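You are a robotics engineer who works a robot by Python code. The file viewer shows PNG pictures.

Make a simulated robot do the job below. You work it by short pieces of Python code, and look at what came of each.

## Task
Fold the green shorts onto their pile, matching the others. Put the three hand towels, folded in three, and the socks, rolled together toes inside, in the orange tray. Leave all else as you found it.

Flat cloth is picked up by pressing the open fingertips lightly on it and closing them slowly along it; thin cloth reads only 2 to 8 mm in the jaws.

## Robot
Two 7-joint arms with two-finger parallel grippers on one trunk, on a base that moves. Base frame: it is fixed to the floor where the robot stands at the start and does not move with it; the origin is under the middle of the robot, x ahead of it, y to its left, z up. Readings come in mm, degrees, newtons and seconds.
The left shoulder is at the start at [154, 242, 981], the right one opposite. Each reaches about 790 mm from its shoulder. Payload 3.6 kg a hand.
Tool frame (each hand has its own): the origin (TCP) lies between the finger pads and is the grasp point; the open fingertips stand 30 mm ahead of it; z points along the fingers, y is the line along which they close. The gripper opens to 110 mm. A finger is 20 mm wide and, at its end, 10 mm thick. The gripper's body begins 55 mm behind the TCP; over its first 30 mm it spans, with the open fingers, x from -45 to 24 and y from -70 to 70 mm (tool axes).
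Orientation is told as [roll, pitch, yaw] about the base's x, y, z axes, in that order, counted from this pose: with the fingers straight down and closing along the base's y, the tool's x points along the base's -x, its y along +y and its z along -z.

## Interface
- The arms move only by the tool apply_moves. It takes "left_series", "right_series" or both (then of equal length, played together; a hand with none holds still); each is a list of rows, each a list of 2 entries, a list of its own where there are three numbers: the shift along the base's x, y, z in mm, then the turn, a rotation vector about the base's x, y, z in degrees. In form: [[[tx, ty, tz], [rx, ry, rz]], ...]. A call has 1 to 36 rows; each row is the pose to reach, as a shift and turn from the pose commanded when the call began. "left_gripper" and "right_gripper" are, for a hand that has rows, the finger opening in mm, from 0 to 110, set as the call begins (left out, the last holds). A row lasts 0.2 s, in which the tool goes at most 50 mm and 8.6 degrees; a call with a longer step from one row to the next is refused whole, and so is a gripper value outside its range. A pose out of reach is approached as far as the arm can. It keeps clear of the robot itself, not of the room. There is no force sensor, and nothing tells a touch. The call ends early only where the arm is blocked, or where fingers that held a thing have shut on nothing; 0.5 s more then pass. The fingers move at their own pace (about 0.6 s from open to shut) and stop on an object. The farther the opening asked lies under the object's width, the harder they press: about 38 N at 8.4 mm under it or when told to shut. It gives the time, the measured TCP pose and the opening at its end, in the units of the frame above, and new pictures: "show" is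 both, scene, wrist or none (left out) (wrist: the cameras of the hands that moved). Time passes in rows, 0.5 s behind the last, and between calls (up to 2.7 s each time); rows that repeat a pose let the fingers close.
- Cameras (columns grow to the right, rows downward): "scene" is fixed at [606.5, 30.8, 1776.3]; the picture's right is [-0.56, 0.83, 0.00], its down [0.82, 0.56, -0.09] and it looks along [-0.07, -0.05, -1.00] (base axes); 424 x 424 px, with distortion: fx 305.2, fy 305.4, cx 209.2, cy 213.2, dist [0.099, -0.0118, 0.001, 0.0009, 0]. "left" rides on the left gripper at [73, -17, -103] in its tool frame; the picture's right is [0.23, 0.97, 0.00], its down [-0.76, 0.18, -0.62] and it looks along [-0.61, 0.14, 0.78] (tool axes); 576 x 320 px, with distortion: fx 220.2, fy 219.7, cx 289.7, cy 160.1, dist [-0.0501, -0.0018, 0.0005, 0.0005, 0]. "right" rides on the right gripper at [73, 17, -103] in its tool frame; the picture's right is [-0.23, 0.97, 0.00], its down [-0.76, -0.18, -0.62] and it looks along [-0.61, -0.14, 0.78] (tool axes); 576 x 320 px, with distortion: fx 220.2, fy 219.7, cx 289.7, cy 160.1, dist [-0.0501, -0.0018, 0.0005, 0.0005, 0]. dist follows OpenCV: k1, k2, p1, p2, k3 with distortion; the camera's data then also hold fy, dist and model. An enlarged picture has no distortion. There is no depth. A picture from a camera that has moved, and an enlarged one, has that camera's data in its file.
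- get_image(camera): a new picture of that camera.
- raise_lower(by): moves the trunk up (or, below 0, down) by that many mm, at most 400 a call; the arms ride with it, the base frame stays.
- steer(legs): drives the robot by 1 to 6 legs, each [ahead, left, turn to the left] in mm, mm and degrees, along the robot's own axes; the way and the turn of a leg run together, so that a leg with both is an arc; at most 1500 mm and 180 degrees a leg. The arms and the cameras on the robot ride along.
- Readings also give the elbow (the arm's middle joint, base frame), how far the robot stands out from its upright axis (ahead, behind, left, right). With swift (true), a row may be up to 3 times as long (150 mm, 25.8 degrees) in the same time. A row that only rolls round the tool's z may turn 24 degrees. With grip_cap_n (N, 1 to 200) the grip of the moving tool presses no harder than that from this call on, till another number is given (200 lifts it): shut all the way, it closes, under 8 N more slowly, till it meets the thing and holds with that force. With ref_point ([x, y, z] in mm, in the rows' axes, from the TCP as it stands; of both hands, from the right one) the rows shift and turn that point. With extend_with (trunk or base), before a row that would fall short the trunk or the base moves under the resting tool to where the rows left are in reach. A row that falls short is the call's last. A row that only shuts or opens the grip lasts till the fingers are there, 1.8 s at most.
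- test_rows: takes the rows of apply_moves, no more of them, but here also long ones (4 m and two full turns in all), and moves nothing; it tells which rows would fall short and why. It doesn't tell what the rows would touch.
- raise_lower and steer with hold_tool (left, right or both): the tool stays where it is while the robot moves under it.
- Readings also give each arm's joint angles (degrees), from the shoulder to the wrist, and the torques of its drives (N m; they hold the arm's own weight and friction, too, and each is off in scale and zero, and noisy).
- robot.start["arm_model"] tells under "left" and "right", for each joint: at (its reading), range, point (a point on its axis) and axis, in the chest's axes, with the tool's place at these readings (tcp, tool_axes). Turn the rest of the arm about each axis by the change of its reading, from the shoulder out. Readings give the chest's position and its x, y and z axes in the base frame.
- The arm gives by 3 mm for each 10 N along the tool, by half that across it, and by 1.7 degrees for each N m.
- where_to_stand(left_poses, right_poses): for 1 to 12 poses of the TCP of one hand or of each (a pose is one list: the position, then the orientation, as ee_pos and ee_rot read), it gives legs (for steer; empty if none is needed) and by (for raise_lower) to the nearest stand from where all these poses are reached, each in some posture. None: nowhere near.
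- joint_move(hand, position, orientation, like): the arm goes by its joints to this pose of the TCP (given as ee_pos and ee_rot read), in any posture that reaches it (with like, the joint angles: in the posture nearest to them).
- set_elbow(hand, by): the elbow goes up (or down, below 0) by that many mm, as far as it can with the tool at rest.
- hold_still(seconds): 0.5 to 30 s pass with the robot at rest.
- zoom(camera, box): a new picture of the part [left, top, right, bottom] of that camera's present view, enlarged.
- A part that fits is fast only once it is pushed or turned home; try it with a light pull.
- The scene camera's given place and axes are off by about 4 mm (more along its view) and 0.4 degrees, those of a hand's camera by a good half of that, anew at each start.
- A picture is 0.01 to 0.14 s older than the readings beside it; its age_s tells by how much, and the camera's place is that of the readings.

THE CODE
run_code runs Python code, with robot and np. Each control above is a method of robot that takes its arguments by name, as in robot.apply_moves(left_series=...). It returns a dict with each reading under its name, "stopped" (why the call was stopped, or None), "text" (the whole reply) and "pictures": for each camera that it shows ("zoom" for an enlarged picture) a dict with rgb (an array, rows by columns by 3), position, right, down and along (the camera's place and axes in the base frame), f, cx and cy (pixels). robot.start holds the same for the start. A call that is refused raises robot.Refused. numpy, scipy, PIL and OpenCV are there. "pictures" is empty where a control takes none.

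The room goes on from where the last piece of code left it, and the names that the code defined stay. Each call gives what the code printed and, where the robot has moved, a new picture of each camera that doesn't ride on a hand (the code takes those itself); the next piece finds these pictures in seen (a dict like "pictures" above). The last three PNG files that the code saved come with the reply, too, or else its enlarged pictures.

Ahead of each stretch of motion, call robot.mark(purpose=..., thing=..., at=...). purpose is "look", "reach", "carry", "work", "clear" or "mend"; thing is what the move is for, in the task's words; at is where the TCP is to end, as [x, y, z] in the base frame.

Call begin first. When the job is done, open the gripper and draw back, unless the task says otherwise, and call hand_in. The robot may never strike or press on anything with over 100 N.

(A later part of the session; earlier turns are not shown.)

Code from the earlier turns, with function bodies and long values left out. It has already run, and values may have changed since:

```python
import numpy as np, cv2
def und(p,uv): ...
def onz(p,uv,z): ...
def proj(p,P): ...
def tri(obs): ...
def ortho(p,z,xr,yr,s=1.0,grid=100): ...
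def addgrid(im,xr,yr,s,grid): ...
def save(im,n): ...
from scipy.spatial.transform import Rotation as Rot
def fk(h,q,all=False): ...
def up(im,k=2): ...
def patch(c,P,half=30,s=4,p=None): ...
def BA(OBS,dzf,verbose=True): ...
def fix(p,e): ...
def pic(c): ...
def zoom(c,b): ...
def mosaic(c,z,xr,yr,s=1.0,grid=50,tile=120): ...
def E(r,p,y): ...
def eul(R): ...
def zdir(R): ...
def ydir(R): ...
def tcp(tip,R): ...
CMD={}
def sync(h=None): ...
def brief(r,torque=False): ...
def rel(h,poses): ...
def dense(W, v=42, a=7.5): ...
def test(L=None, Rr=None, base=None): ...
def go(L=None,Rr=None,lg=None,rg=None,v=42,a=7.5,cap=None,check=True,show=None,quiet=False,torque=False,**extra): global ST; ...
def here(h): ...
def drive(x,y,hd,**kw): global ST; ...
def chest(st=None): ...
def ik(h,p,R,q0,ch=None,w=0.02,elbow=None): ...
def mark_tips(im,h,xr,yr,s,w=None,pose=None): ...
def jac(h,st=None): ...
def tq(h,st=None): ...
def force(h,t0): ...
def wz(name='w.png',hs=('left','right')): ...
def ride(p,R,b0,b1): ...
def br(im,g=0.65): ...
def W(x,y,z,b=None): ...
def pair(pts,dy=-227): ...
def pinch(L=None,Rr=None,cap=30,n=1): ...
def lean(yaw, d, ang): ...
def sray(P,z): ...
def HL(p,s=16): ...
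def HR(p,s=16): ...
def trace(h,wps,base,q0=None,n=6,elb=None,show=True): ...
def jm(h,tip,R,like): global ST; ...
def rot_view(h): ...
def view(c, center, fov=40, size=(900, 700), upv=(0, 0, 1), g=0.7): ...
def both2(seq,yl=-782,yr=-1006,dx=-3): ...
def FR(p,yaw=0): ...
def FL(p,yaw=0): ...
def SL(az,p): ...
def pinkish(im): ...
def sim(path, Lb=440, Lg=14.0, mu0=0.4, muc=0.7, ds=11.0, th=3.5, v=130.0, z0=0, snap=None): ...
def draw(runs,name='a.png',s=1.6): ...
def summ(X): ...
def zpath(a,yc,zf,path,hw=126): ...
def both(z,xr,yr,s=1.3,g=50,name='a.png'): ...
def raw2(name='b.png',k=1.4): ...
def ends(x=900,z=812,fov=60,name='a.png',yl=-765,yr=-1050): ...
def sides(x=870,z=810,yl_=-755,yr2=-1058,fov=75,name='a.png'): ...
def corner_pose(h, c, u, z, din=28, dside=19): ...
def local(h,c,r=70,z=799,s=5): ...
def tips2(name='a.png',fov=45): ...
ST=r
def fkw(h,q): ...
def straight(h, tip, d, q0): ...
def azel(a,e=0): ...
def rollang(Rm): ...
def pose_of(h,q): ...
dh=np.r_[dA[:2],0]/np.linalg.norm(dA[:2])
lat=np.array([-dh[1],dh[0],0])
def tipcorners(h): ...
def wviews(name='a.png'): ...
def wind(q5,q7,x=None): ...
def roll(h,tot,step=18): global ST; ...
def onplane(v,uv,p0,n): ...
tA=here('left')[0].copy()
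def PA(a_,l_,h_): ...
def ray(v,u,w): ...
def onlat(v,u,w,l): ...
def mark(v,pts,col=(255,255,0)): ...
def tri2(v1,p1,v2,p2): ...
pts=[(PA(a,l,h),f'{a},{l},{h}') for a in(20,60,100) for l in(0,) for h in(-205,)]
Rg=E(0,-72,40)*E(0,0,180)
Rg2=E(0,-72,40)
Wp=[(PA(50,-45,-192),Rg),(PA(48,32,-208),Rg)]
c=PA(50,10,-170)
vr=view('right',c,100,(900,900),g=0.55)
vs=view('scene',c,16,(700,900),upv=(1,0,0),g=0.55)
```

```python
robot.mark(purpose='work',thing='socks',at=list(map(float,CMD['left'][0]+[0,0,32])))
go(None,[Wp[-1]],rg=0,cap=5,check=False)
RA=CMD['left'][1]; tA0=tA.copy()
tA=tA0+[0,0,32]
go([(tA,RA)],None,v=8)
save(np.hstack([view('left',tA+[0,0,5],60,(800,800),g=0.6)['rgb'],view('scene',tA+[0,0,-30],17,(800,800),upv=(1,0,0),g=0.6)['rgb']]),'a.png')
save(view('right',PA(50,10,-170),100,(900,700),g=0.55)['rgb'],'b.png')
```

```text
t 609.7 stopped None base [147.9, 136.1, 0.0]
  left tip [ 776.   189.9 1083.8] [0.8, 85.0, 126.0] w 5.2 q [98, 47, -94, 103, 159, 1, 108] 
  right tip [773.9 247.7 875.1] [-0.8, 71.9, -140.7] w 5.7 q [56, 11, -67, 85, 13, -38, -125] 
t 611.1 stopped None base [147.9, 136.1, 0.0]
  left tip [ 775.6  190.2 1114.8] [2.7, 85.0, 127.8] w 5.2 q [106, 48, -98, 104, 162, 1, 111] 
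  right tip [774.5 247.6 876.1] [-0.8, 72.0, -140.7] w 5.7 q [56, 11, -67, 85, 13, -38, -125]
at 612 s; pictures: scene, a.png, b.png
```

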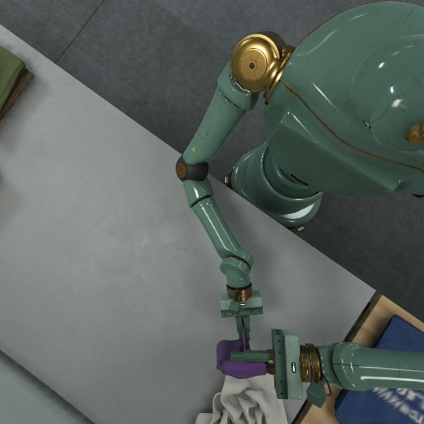

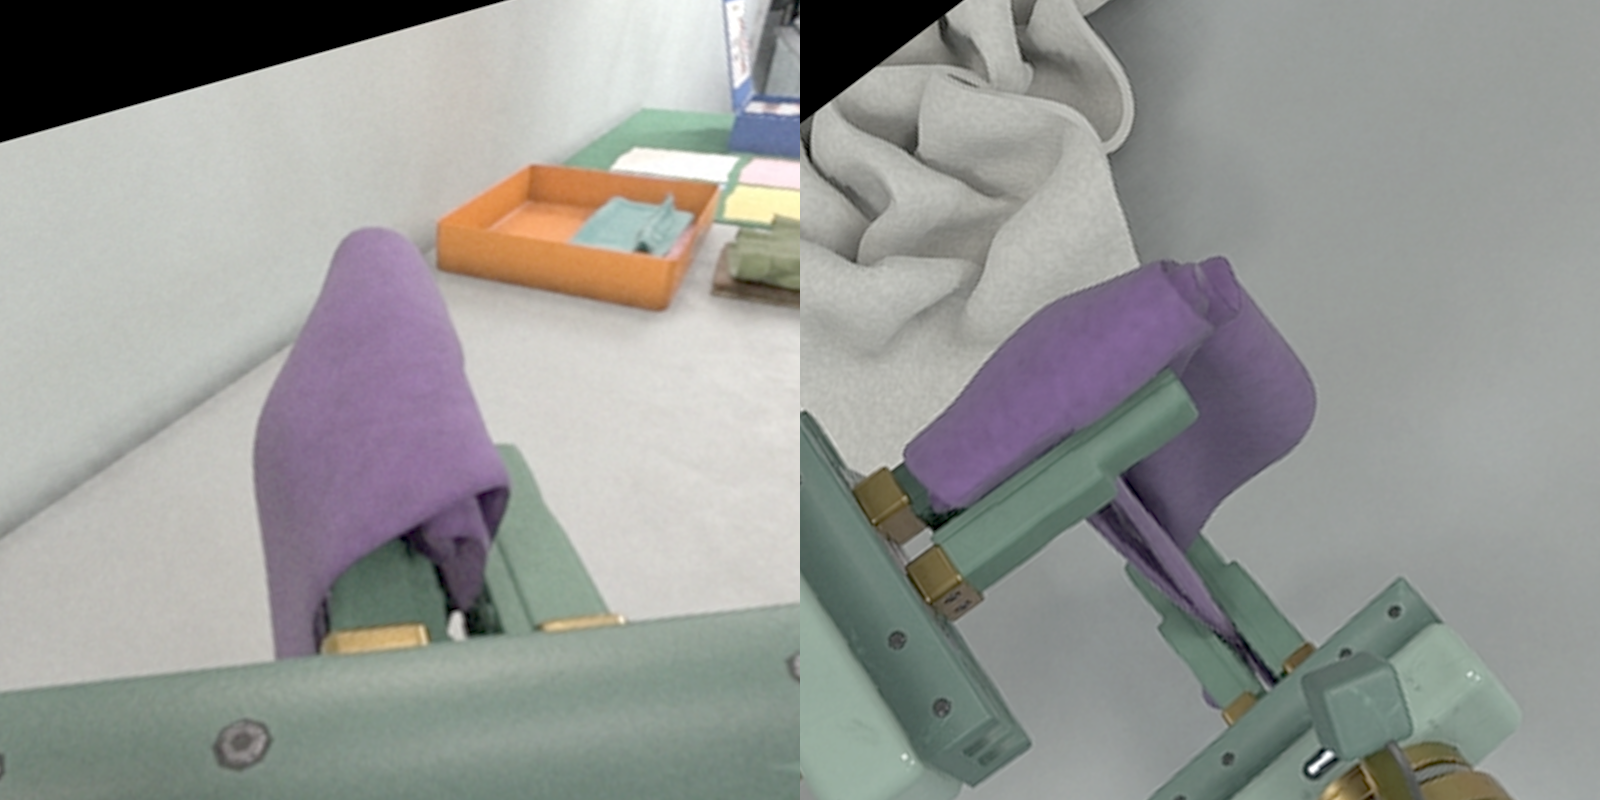

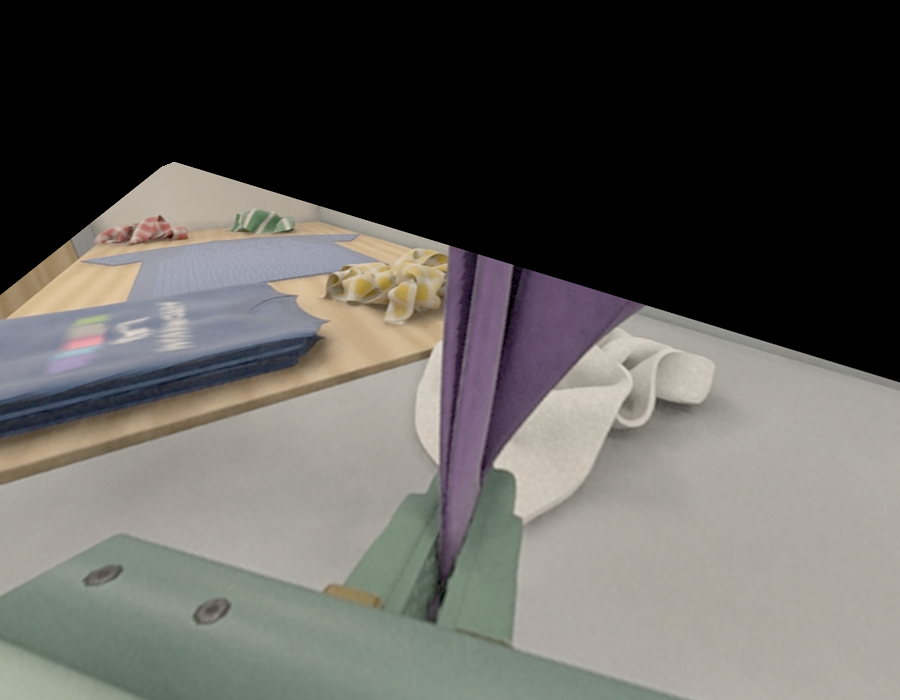

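```python
tq0=np.array(ST['left_joint torques']); 
tA=tA0+[0,0,52]
robot.mark(purpose='work',thing='socks',at=list(map(float,tcp(tA,RA))))
go([(tA,RA)],None,v=8)
print(np.round(tq0,1),np.round(ST['left_joint torques'],1))
save(np.hstack([view('left',tA+[0,0,5],60,(800,800),g=0.6)['rgb'],view('scene',tA+[0,0,-30],17,(800,800),upv=(1,0,0),g=0.6)['rgb']]),'a.png')
save(view('right',PA(50,10,-210),100,(900,700),g=0.55)['rgb'],'b.png')
```

```text
t 612.6 stopped None base [147.9, 136.1, 0.0]
  left tip [ 775.8  190.3 1134.9] [4.7, 85.0, 129.8] w 5.2 q [111, 47, -101, 104, 163, 0, 113] 
  right tip [774.8 248.3 878.4] [-0.8, 72.3, -140.7] w 5.7 q [56, 10, -67, 85, 13, -38, -125] 
[15.4 -1.1  9.4 -0.6 -0.   0.4 -0.2] [18.4 -1.5 10.8 -1.   0.   0.7 -0.2]
at 614 s; pictures: scene, a.png, b.png
```

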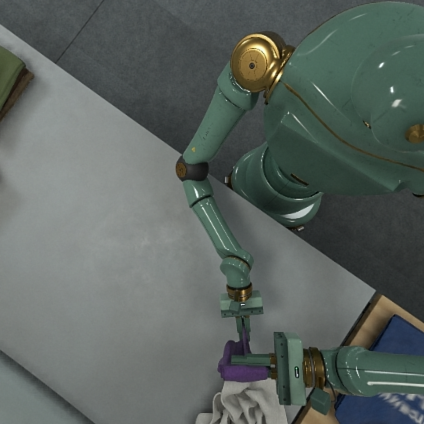

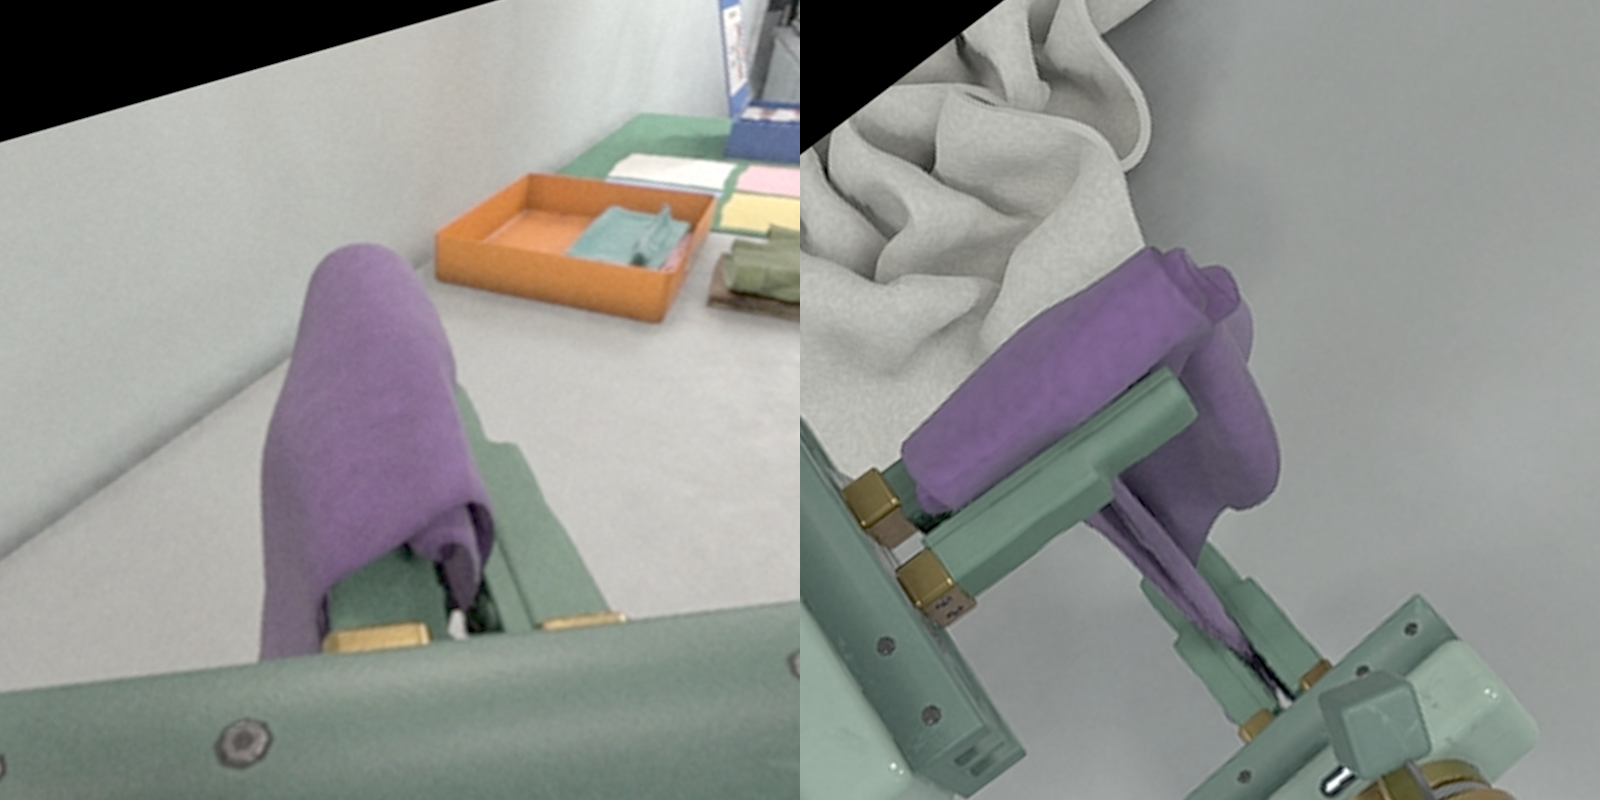

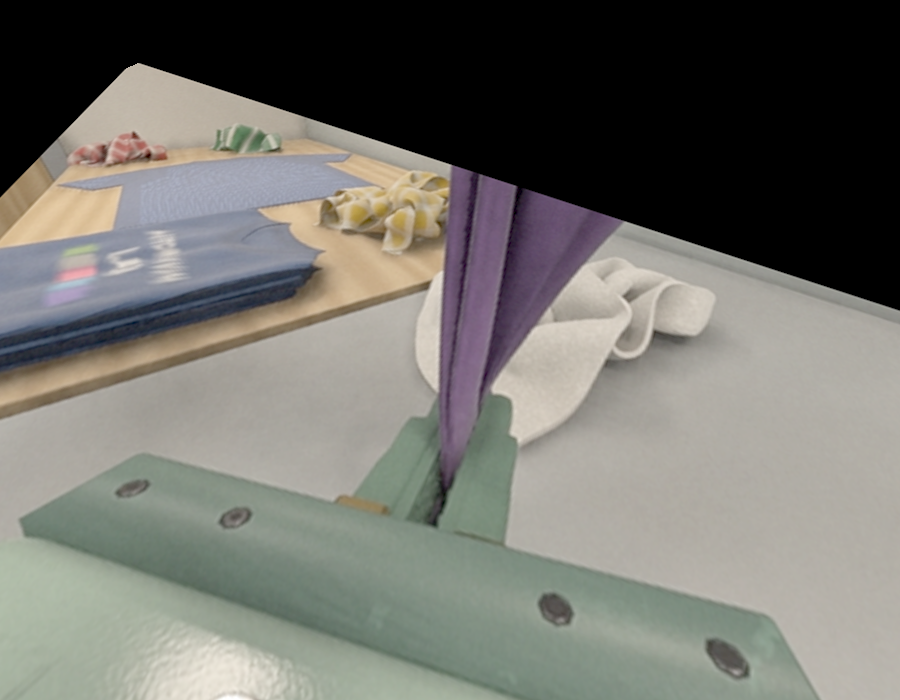

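```python
def RR(deg): return Rot.from_rotvec(np.radians(zdir(RA)*deg))*RA
tB=PA(48,32,-208)-[0,0,52]
print(np.round(tB),np.round(here('right')[0]))
tA=tA0.copy()
robot.mark(purpose='work',thing='socks',at=list(map(float,tcp(tA,RA))))
go([(tA0+[0,0,26],RR(70)),(tA0,RR(140))],[(tB+[0,0,4],Rg),(tB+[0,0,8],Rg)],v=20,a=8,torque=True)
save(np.hstack([view('left',tA+[0,0,0],70,(800,800),g=0.6)['rgb'],view('scene',tA+[0,0,-30],17,(800,800),upv=(1,0,0),g=0.6)['rgb']]),'a.png')
save(view('right',PA(50,10,-170),100,(900,700),g=0.55)['rgb'],'b.png')
```

```text
[775. 248. 876.] [775. 248. 876.]
t 618.5 stopped None base [147.9, 136.1, 0.0]
  left tip [ 776.2  190.1 1084. ] [-82.7, -49.7, 29.8] w 5.0 q [113, 45, -114, 103, 95, 14, 33] [16.47, -1.38, 8.45, -1.47, -0.06, 1.08, -0.32]
  right tip [774.4 247.8 884.1] [-0.8, 72.0, -140.7] w 5.7 q [57, 11, -67, 86, 14, -40, -125] [18.58, -1.2, 4.19, 2.23, -0.23, 0.06, -0.04]
at 619 s; pictures: scene, a.png, b.png
```

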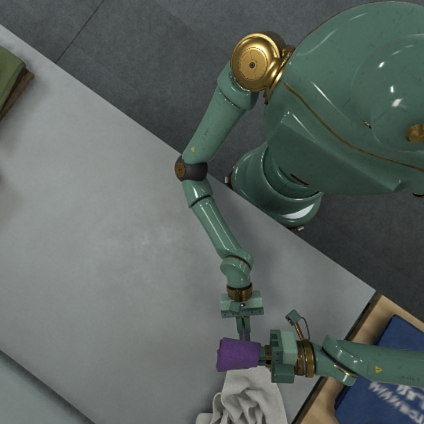

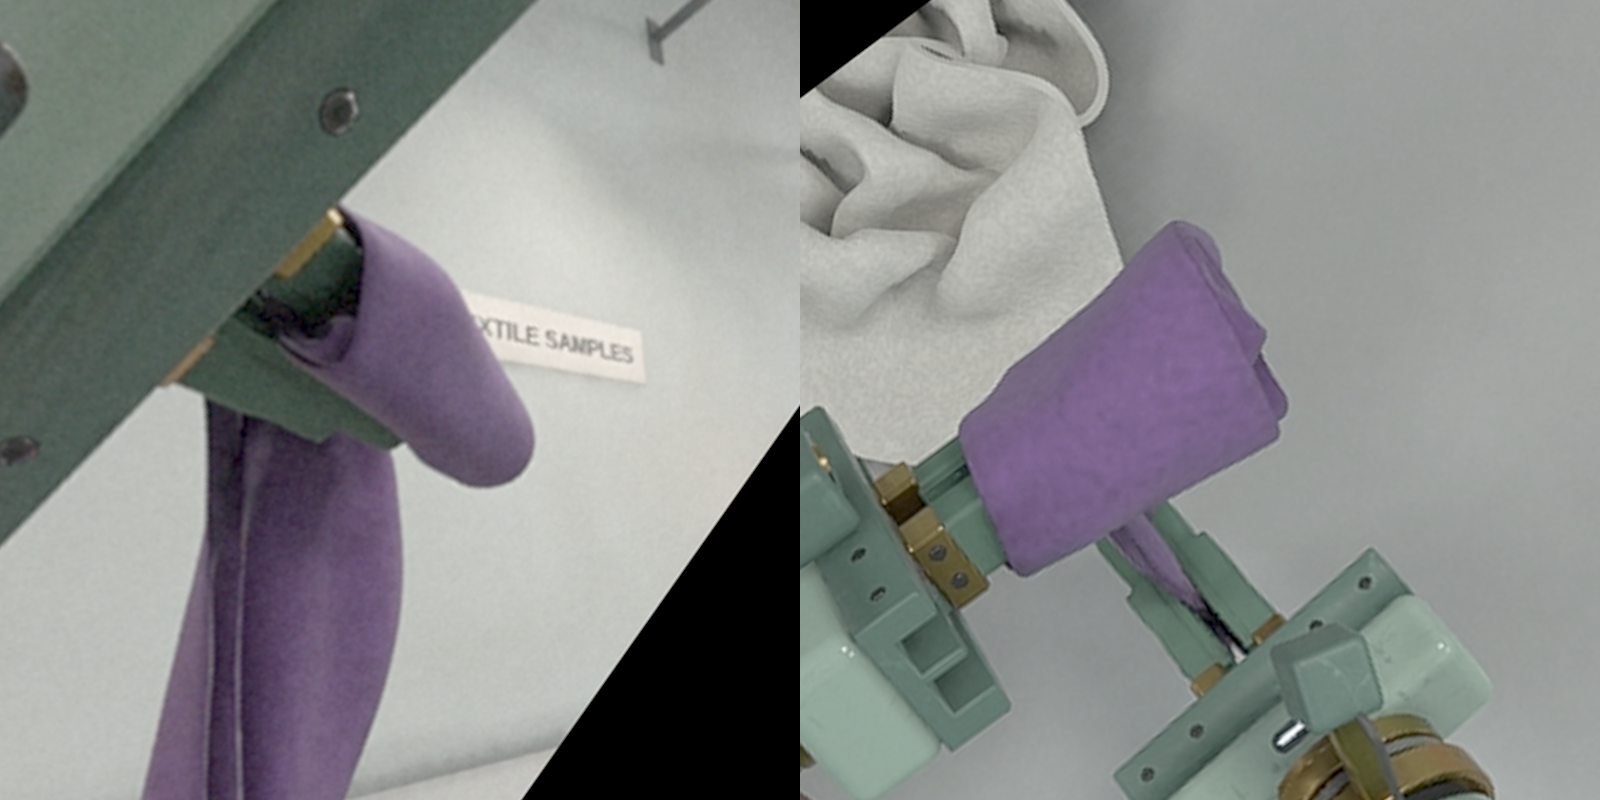

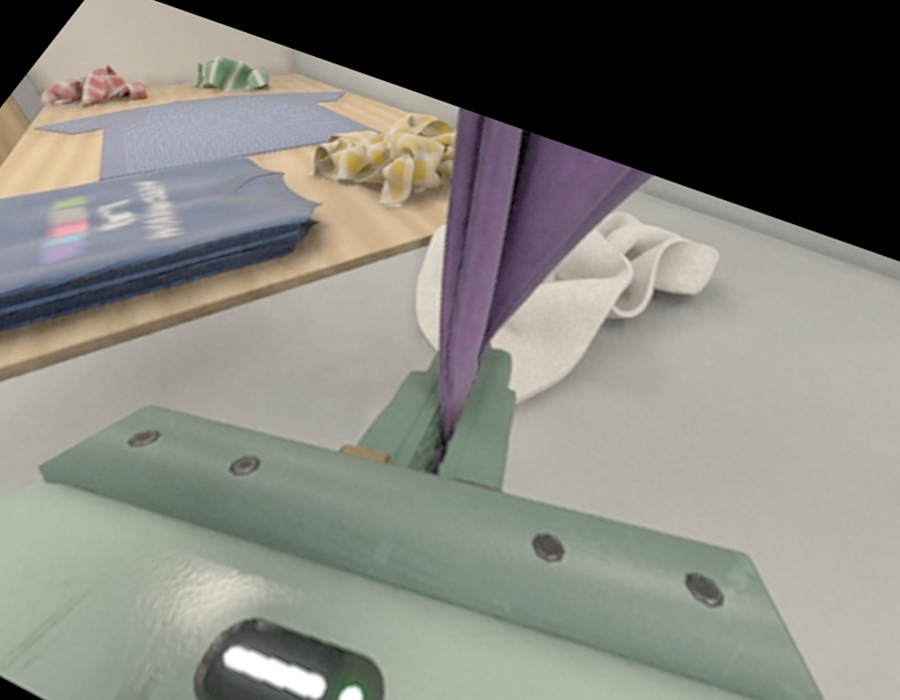

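```python
def RB(beta,gam): return Rot.from_rotvec(np.radians(-gam)*dh)*E(0,-beta,125)
for g in(25,-25): print(g,np.round(zdir(RB(35,g)),2), round(zdir(RB(35,g))@lat,2))
```

```text
25 [-0.61  0.27 -0.74] -0.35
-25 [-0.04  0.67 -0.74] 0.34
at 619 s; pictures: none, as the robot has not moved
```

```python
def RB(beta,gam): return Rot.from_rotvec(np.radians(gam)*dh)*E(0,-beta,125)
RB=lambda beta,gam: Rot.from_rotvec(np.radians(-gam)*dh)*E(0,-beta,125)
Rb=RB(35,-25); print(np.round(zdir(Rb),2))
gp=PA(-10,8,-20); pre=gp-115*zdir(Rb)
out=tB+[0,0,10]-75*zdir(Rg)
from scipy.spatial.transform import Slerp
mid=Slerp([0,1],Rot.concatenate([Rg,Rb]))(0.5)
print(np.round(zdir(mid),2),np.round(pre),np.round(out),np.degrees((Rb*Rg.inv()).magnitude()))
WB=[(out,Rg),(np.array([700,110,1010.]),mid),(pre,Rb)]
print(test(None,WB+[(gp,Rb)]))
for b,g in((30,-25),(25,-25),(35,-30),(20,-25)):
    R_=RB(b,g); print(b,g,test(None,[(out,Rg),(np.array([700,110,1010.]),mid),(gp-115*zdir(R_),R_),(gp,R_)]))
z=zdir(CMD['left'][1]); print(robot.test_rows(left_series=[[[0,0,0],(z*d).tolist()] for d in np.arange(20,480,20)])['text'])
```

```text
[-0.04  0.67 -0.74]
[ 0.44  0.53 -0.72] [ 793.  110. 1149.] [720. 202. 909.] 117.19994858294787
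every row is in reach
30 -25 every row is in reach
25 -25 every row is in reach
35 -30 every row is in reach
20 -25 every row is in reach
left hand would fall short: row 21, 22, 23 (row 21: joint 3, 7 at its end (1 is at the shoulder); short by 1.0 mm and 7.0 degrees; another posture of the arm reaches the last pose; with extend_with the robot looks for a place from which the rows are in reach)
at 619 s; pictures: scene
```

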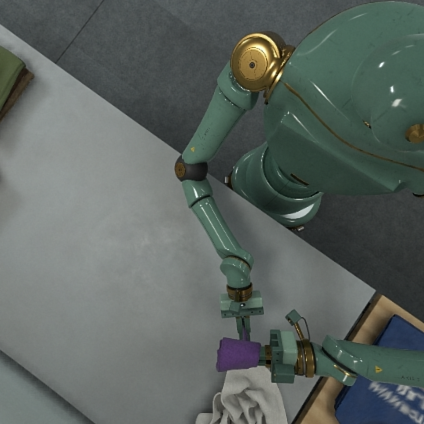

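```python
robot.mark(purpose='work',thing='socks',at=list(map(float,tcp(tA,RA))))
go([(tA,RR(140)),(tA,RR(142)),(tA,RR(250)),(tA,RR(360))],[(tB+[0,0,10]-3*zdir(Rg),Rg)]+WB,rg=60,v=30,a=8.4)
def eviews(name='a.png'):
    save(np.hstack([view('right',PA(0,10,-25),50,(800,800),g=0.55)['rgb'],view('scene',tA+[0,0,-10],15,(800,800),upv=(1,0,0),g=0.6)['rgb']]),name)
eviews(); save(view('left',tA+[0,0,-10],80,(900,800),g=0.6)['rgb'],'b.png')
```

```text
t 626.2 stopped None base [147.9, 136.1, 0.0]
  left tip [ 776.1  190.4 1083.4] [-3.3, 84.8, 121.5] w 4.6 q [98, 48, -94, 103, 14, 0, -107] 
  right tip [ 792.7  110.7 1148.7] [-29.5, -31.3, 141.6] w 60.2 q [110, 3, -49, 25, 139, -124, -60]
at 628 s; pictures: scene, a.png, b.png
```

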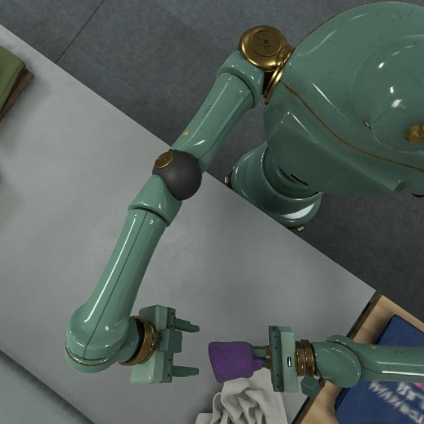

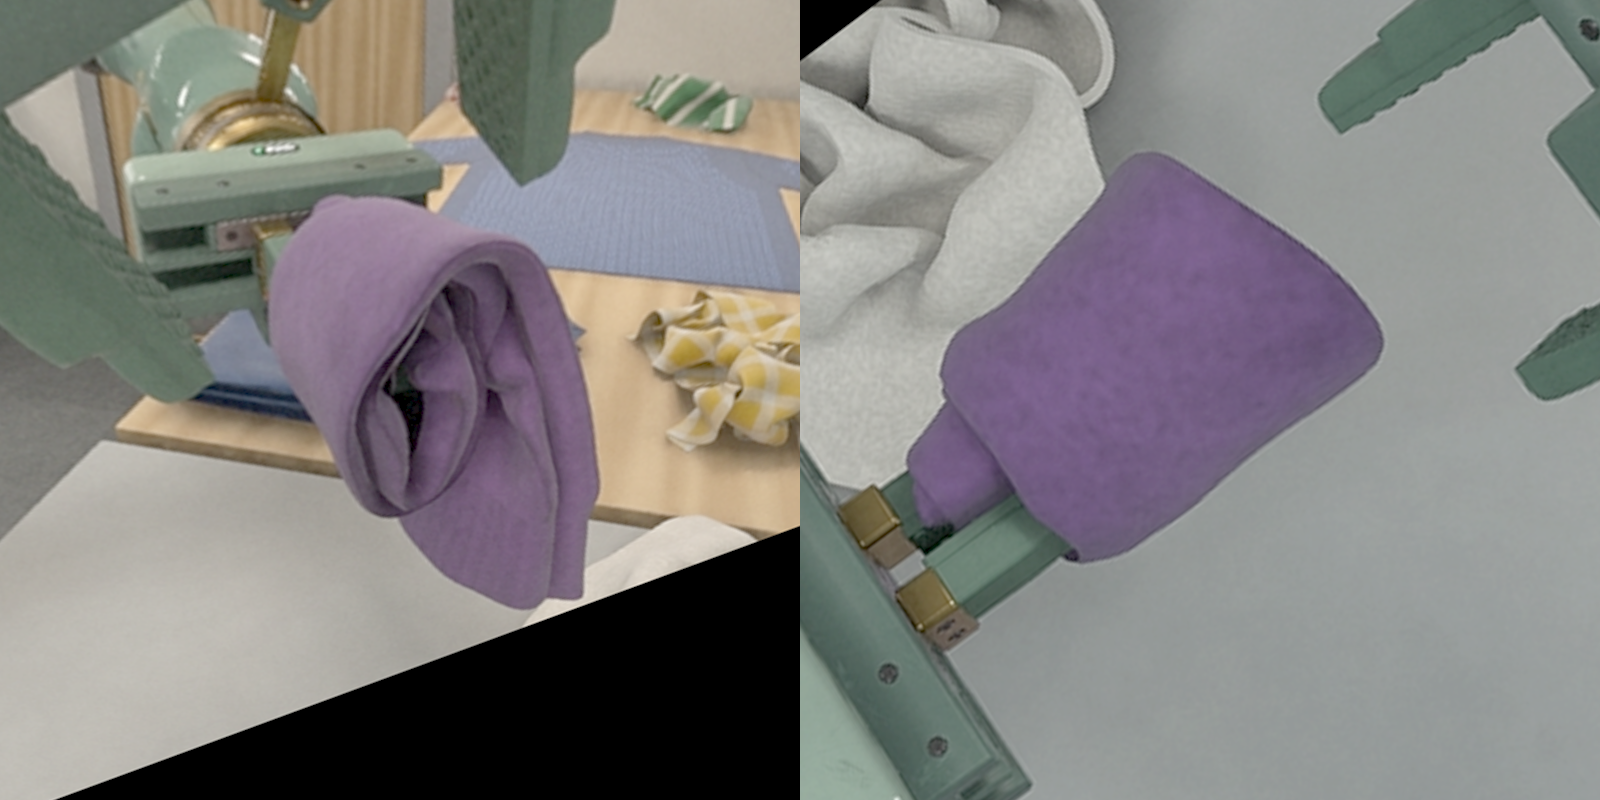

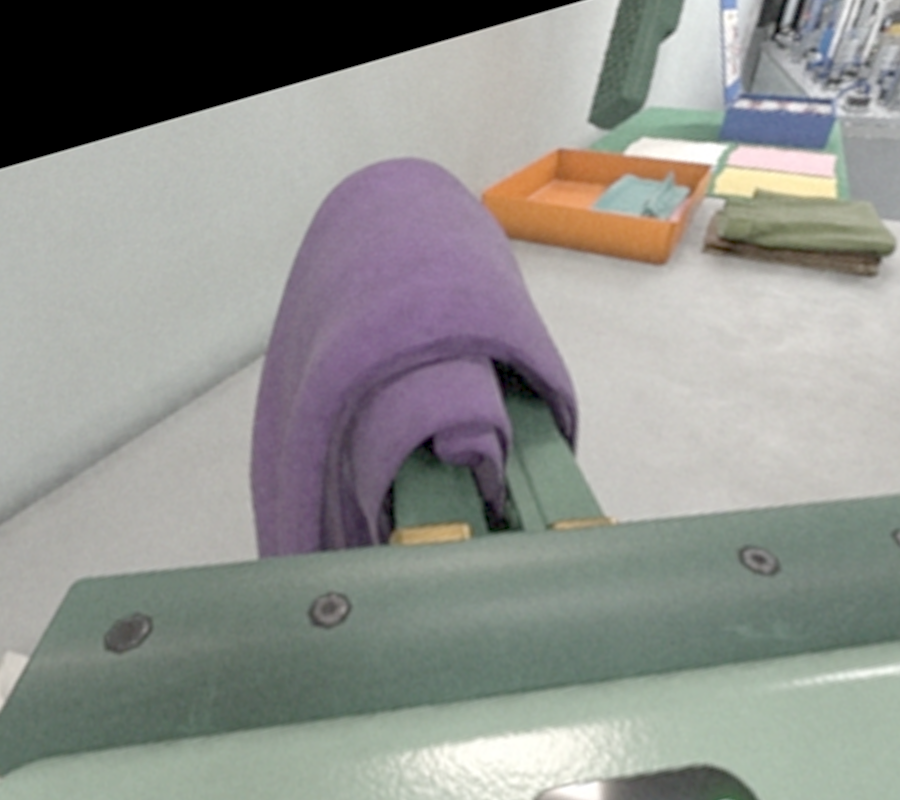

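```python
vr=view('right',PA(0,10,-25),50,(800,800),g=0.55)
def ona(v,u,w,a):
    o,d=ray(v,u,w); t=(-a-(o-tA)@dh)/(d@dh); P=o+t*d-tA; return np.round([-P@dh,P@lat,P[2]],1)
q=vr['position']-tA; print(np.round([-q@dh,q@lat,q[2]]))
for u,w in((583,597),(545,605),(440,570),(390,517),(490,240),(350,400),(595,480)):
    print((u,w),[ona(vr,u,w,a).tolist() for a in(-45,-20,10,40)])
z=zdir(CMD['left'][1]); print(robot.test_rows(left_series=[[[0,0,0],(z*d).tolist()] for d in np.arange(15,270,15)])['text'])
```

```text
[-212.  -76.  119.]
(583, 597) [[-45.0, 56.9, -86.6], [-20.0, 76.8, -117.3], [10.0, 100.6, -154.2], [40.0, 124.3, -191.1]]
(545, 605) [[-45.0, 42.4, -84.7], [-20.0, 60.0, -115.2], [10.0, 81.2, -151.7], [40.0, 102.4, -188.2]]
(440, 570) [[-45.0, 4.4, -56.0], [-20.0, 16.4, -82.1], [10.0, 30.7, -113.5], [40.0, 45.1, -144.9]]
(390, 517) [[-45.0, -11.1, -31.1], [-20.0, -1.4, -53.6], [10.0, 10.2, -80.5], [40.0, 21.8, -107.5]]
(490, 240) [[-45.0, 14.4, 44.3], [-20.0, 27.9, 33.1], [10.0, 44.1, 19.6], [40.0, 60.3, 6.2]]
(350, 400) [[-45.0, -21.2, 8.6], [-20.0, -13.1, -7.9], [10.0, -3.3, -27.7], [40.0, 6.5, -47.5]]
(595, 480) [[-45.0, 54.6, -37.5], [-20.0, 74.1, -60.9], [10.0, 97.5, -89.0], [40.0, 120.8, -117.0]]
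left hand would fall short: row 14, 15, 16, 17 (row 14: joint 3, 7 at its end (1 is at the shoulder); short by 2.0 mm and 15.0 degrees; another posture of the arm reaches the last pose; with extend_with the robot looks for a place from which the rows are in reach)
at 628 s; pictures: scene, 1984_zoom.png
```

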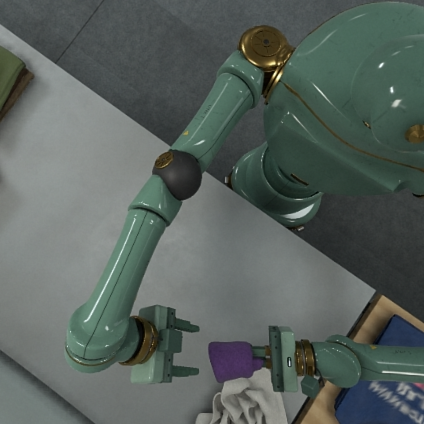

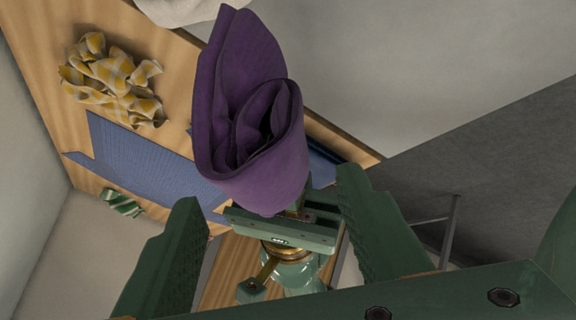

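```python
robot.mark(purpose='work',thing='socks',at=list(map(float,tcp(tA,RA))))
roll('left',125,step=12)
eviews(); save(view('left',tA+[0,0,-10],80,(900,800),g=0.6)['rgb'],'b.png')
```

```text
t 630.3 stopped None base [147.9, 136.1, 0.0]
  left tip [ 776.1  190.2 1084.1] [-84.0, -35.2, 31.7] w 4.2 q [99, 47, -95, 103, -54, -2, -163] 
  right tip [ 793.5  110.4 1148.4] [-29.4, -31.2, 141.5] w 60.2 q [110, 3, -49, 25, 139, -123, -60]
at 632 s; pictures: scene, a.png, b.png
```

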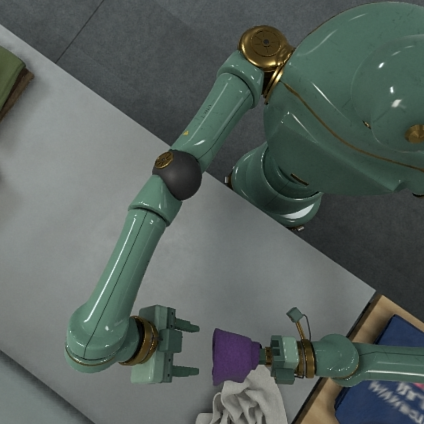

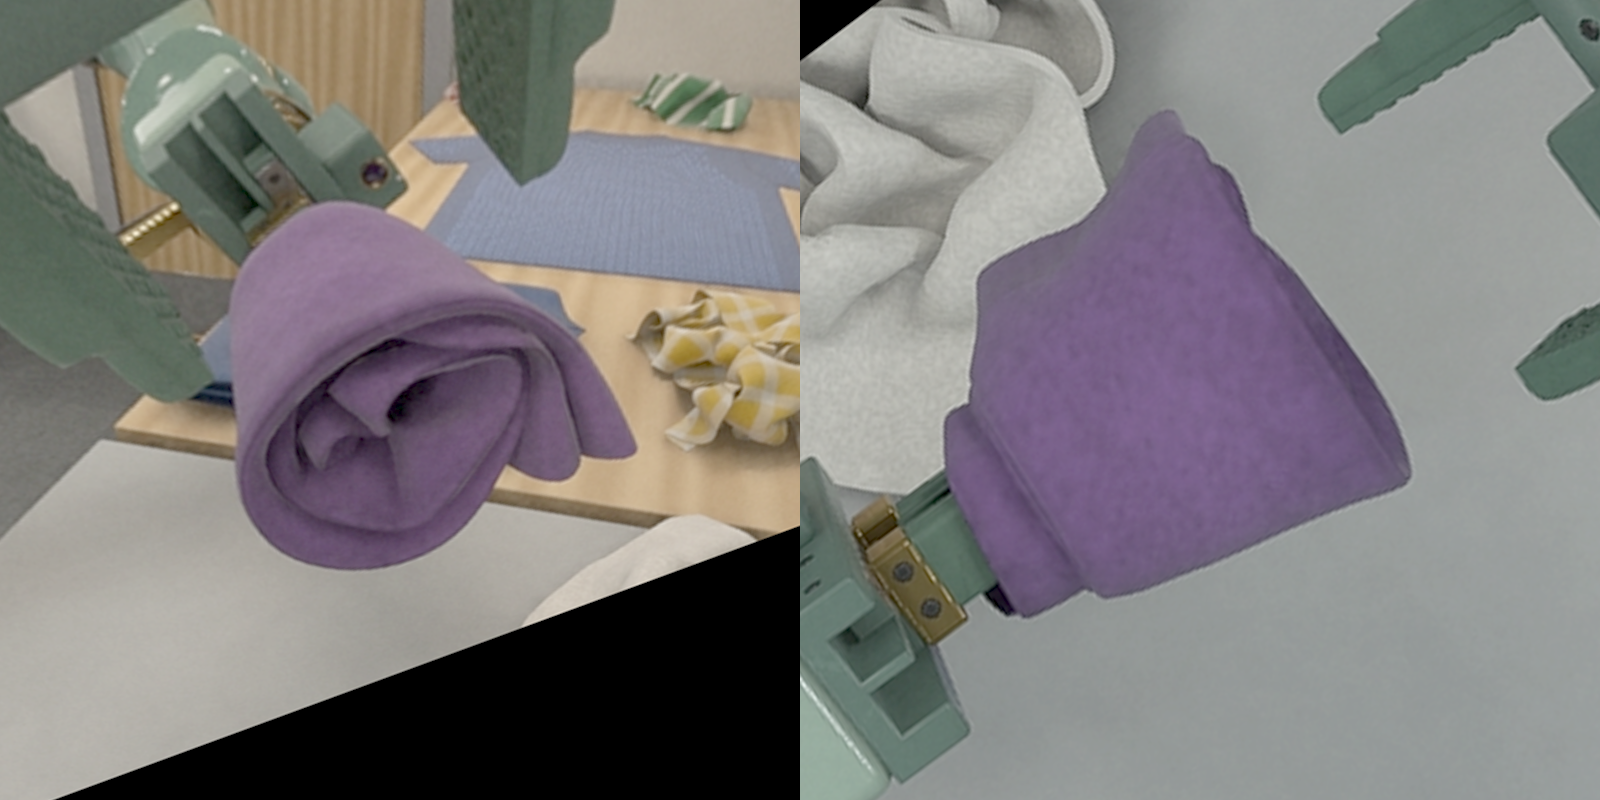

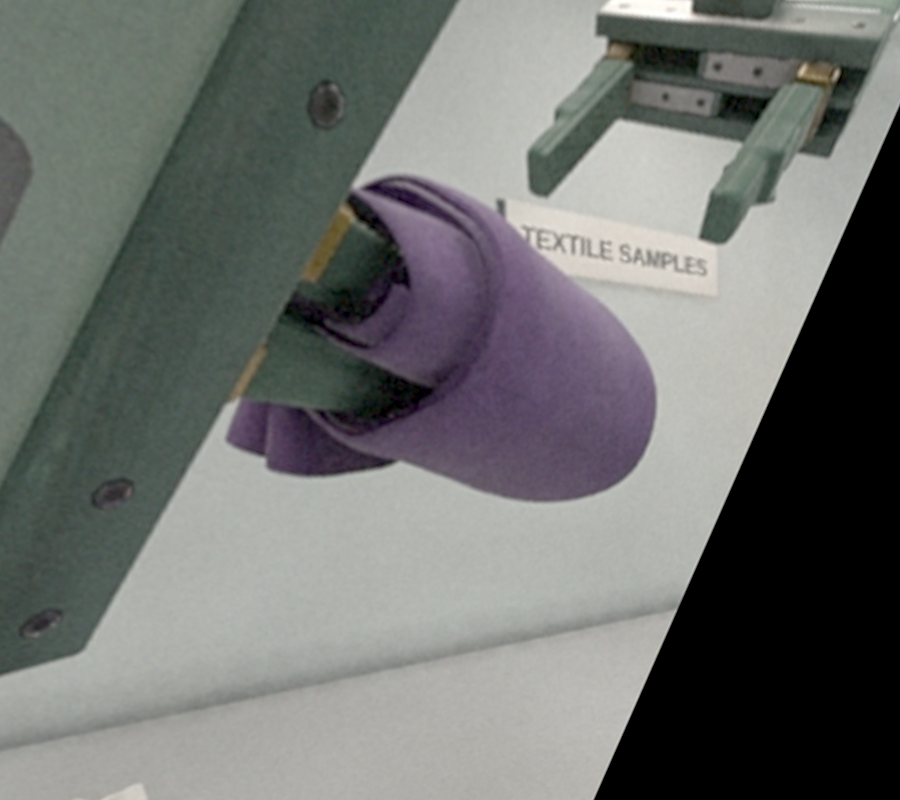

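```python
robot.mark(purpose='work',thing='socks',at=list(map(float,tcp(tA,RA))))
roll('left',50,step=10)
eviews(); save(view('left',tA+[0,0,-10],80,(900,800),g=0.6)['rgb'],'b.png')
```

```text
t 633.4 stopped None base [147.9, 136.1, 0.0]
  left tip [ 775.8  190.4 1084.4] [-45.6, -83.1, -9.1] w 4.1 q [116, 44, -118, 103, -78, -16, -171] 
  right tip [ 793.1  110.2 1148.9] [-29.5, -31.2, 141.5] w 60.2 q [110, 3, -49, 25, 139, -124, -60]
at 634 s; pictures: scene, a.png, b.png
```

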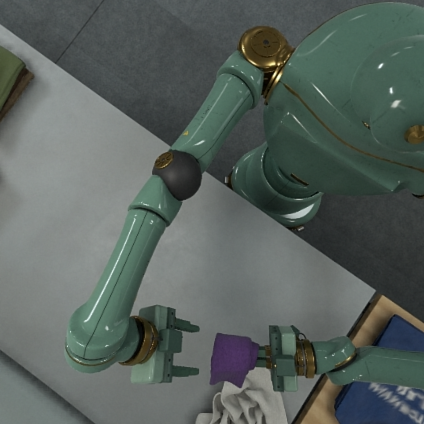

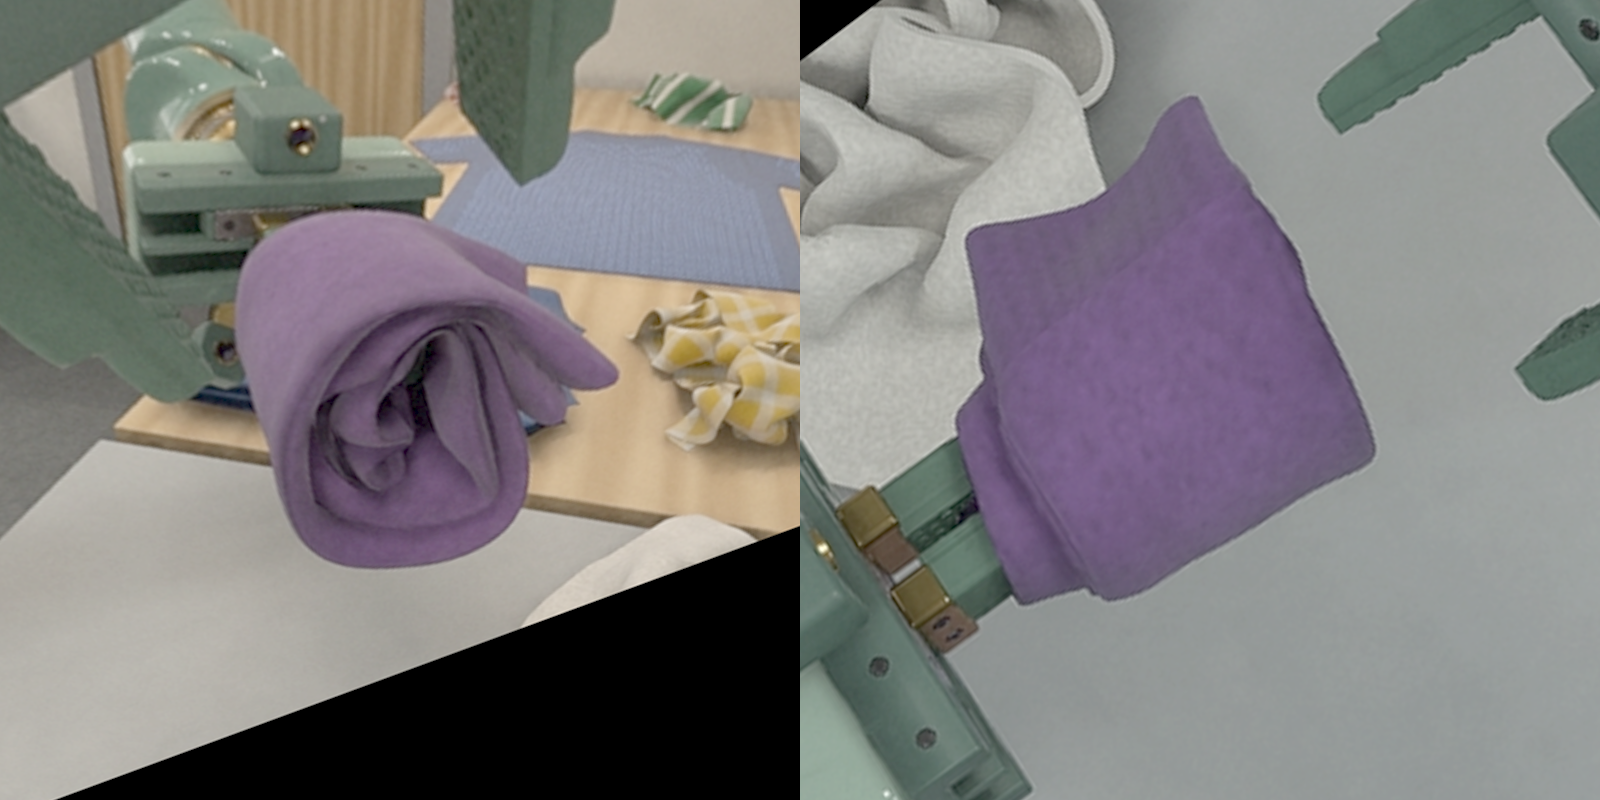

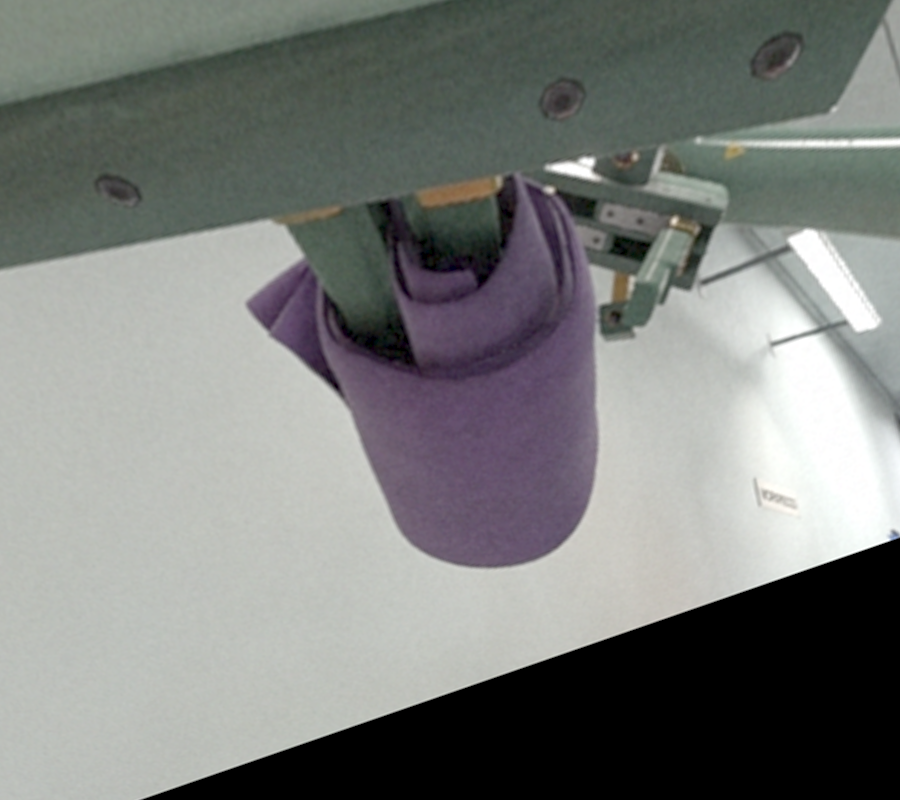

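```python
vr=view('right',PA(0,10,-25),50,(800,800),g=0.55); vs=view('scene',tA+[0,0,-10],15,(800,800),upv=(1,0,0),g=0.6); vl=view('left',tA+[0,0,-10],80,(900,800),g=0.6)
print('cuff outer',tri2(vr,(617,378),vs,(392,98)))
print('cuff inner',tri2(vr,(525,266),vs,(168,232)),tri2(vl,(247,303),vs,(168,232)))
print('near outer',tri2(vr,(287,440),vs,(575,455)))
print('top outer',tri2(vr,(440,303),vs,(500,265)))
print('bottom outer',tri2(vr,(390,567),vl,(490,566)))
for u,w in((283,450),(390,567),(528,480),(440,303),(370,470),(495,495),(420,370)):
    print((u,w),[ona(vr,u,w,a).tolist() for a in(-45,-35,-25,-15,0)])
pts=[(PA(a,l,h),f'{l},{h}') for a in(-35,) for l in(-40,-20,0,20,40,60) for h in(-40,-20,0,20)]
pts2=[(PA(a,l,15),f'{a},{l}') for a in(-40,-20,0,20,40,60) for l in(-40,0,40)]
save(np.hstack([mark(vr,pts),mark(vs,pts2)]),'a.png')
```

```text
cuff outer (array([ 850.,  191., 1079.]), array([-42.,  61.,  -5.]), np.float64(3.3))
cuff inner (array([ 817.,  246., 1087.]), array([22., 66.,  3.]), np.float64(2.4)) (array([ 813.,  238., 1102.]), array([18., 58., 18.]), np.float64(6.5))
near outer (array([ 762.,  149., 1071.]), array([-26., -35., -13.]), np.float64(3.7))
top outer (array([ 800.,  159., 1111.]), array([-40.,   2.,  27.]), np.float64(5.1))
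bottom outer (array([ 792.,  154., 1030.]), array([-40.,  -8., -53.]), np.float64(3.9))
(283, 450) [[-45.0, -38.7, -1.6], [-35.0, -36.5, -8.8], [-25.0, -34.2, -16.0], [-15.0, -32.0, -23.2], [-0.0, -28.7, -34.0]]
(390, 567) [[-45.0, -11.2, -49.3], [-35.0, -7.3, -59.4], [-25.0, -3.5, -69.4], [-15.0, 0.4, -79.5], [-0.0, 6.1, -94.6]]
(528, 480) [[-45.0, 31.3, -30.8], [-35.0, 37.7, -39.7], [-25.0, 44.1, -48.7], [-15.0, 50.5, -57.6], [0.0, 60.0, -71.1]]
(440, 303) [[-45.0, 2.1, 30.3], [-35.0, 6.7, 25.0], [-25.0, 11.4, 19.7], [-15.0, 16.0, 14.4], [0.0, 23.0, 6.4]]
(370, 470) [[-45.0, -16.5, -13.8], [-35.0, -13.0, -21.7], [-25.0, -9.4, -29.7], [-15.0, -5.9, -37.6], [0.0, -0.6, -49.5]]
(495, 495) [[-45.0, 20.9, -33.1], [-35.0, 26.6, -42.2], [-25.0, 32.4, -51.3], [-15.0, 38.2, -60.4], [0.0, 46.8, -74.0]]
(420, 370) [[-45.0, -2.9, 13.0], [-35.0, 1.5, 6.7], [-25.0, 5.9, 0.3], [-15.0, 10.2, -6.0], [-0.0, 16.7, -15.5]]
at 634 s; pictures: a.png
```

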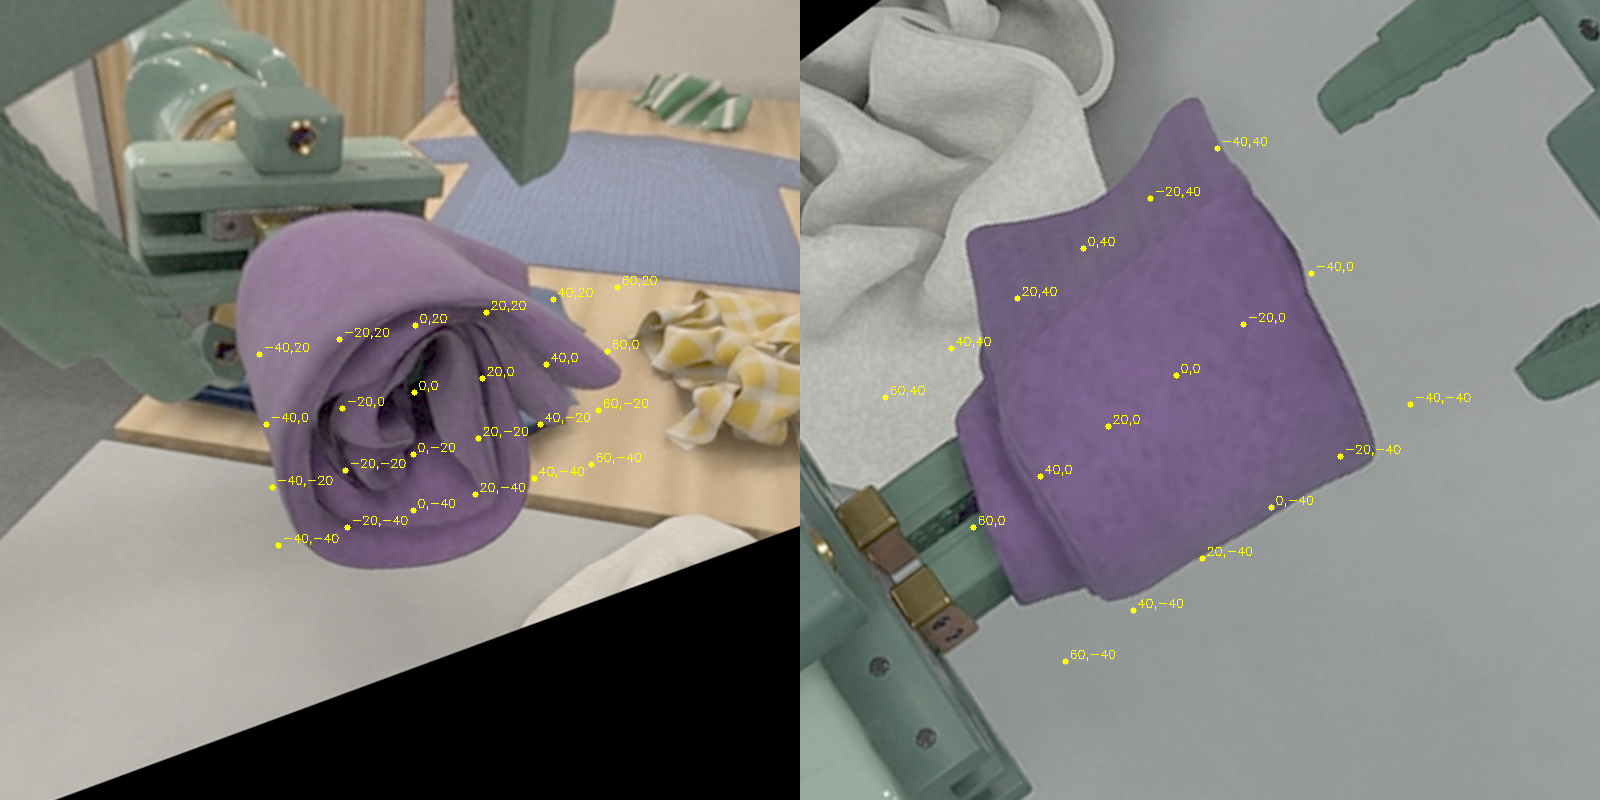

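```python
print(ST['chest position'], ST['trunk travel left (down, up)'])
print(robot.start['arm_model']['right'].keys() if hasattr(robot.start['arm_model']['right'],'keys') else robot.start['arm_model']['right'])
am=robot.start['arm_model']['right']
try:
    print([j['range'] for j in am['joints']])
except Exception as e: print(e, am)
G=FR(-18,35); gp=PA(-15,6,-35)
b0=[147.9,136.1,0]; b1=[222,-660,0]
def RP(p,yaw,az=0): return E(0,p,az)*E(0,0,yaw-az)
W=[(PA(-15,-12,65),G),(gp,G),(gp+80*dh,G),(np.array([700,0,1100.]),E(0,-15,0)*E(0,0,170)),(np.array([720,-80,1080.]),E(0,-20,0)*E(0,0,215))]
for yw in(245,255,265,270):
    Wq=W+[(np.array([930,-900,1000.]),E(0,-30,0)*E(0,0,yw)),(np.array([1060,-900,830.]),E(0,-45,0)*E(0,0,yw))]
    print(yw,test(None,Wq,[b0]*5+[b1]*2))
```

```text
[213.7, 136.7, 1145.3] [-259.0, 504.0]
dict_keys(['at', 'range', 'point', 'axis', 'slides', 'tcp', 'tool_axes'])
'joints' {'at': [136.56, 60.14, -63.2, 136.59, -100.91, 143.35, -148.31], 'range': [[-66.0, 170.0], [-23.0, 147.0], [-147.0, 147.0], [2.0, 144.0], [-164.0, 164.0], [-164.0, 164.0], [-172.0, 172.0]], 'point': [[19.3, -173.6, 0.1], [19.3, -241.6, 0.1], [51.3, -322.8, 34.0], [132.0, -499.2, 138.4], [133.2, -421.0, 195.2], [112.0, -237.8, 261.1], [133.1, -237.7, 210.3]], 'axis': [[0.0, -1.0, 0.0001], [0.7265, -0.0001, -0.6872], [0.3421, -0.8672, 0.3618], [-0.9172, -0.2244, 0.3293], [-0.1081, 0.9354, 0.3366], [-0.2299, 0.7369, -0.6357], [0.3824, 0.001, -0.924]], 'slides': [False, False, False, False, False, False, False], 'tcp': [184.7, -237.6, 85.5], 'tool_axes': [[-0.924, -0.0009, -0.3824], [-0.0012, 1.0, 0.0006], [0.3824, 0.001, -0.924]]}
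245 right hand would fall short: row 6, 7 (row 6: joint 7 at its end (1 is at the shoulder); short by 15.0 mm and 3.0 degrees; the last pose is in reach with the trunk moved by -100.0 mm; with extend_with the robot looks for a place from which the rows are in reach)
255 right hand would fall short: row 6, 7 (row 6: joint 7 at its end (1 is at the shoulder); short by 31.0 mm and 8.0 degrees; the last pose is in reach with the trunk moved by -100.0 mm; with extend_with the robot looks for a place from which the rows are in reach)
265 right hand would fall short: row 6, 7 (row 6: joint 7 at its end (1 is at the shoulder); short by 45.0 mm and 14.0 degrees; the last pose is in reach with the trunk moved by -100.0 mm; with extend_with the robot looks for a place from which the rows are in reach)
270 right hand would fall short: row 6, 7 (row 6: joint 7 at its end (1 is at the shoulder); short by 49.0 mm and 17.0 degrees; the last pose is in reach with the trunk moved by -100.0 mm; with extend_with the robot looks for a place from which the rows are in reach)
at 634 s; pictures: scene
```

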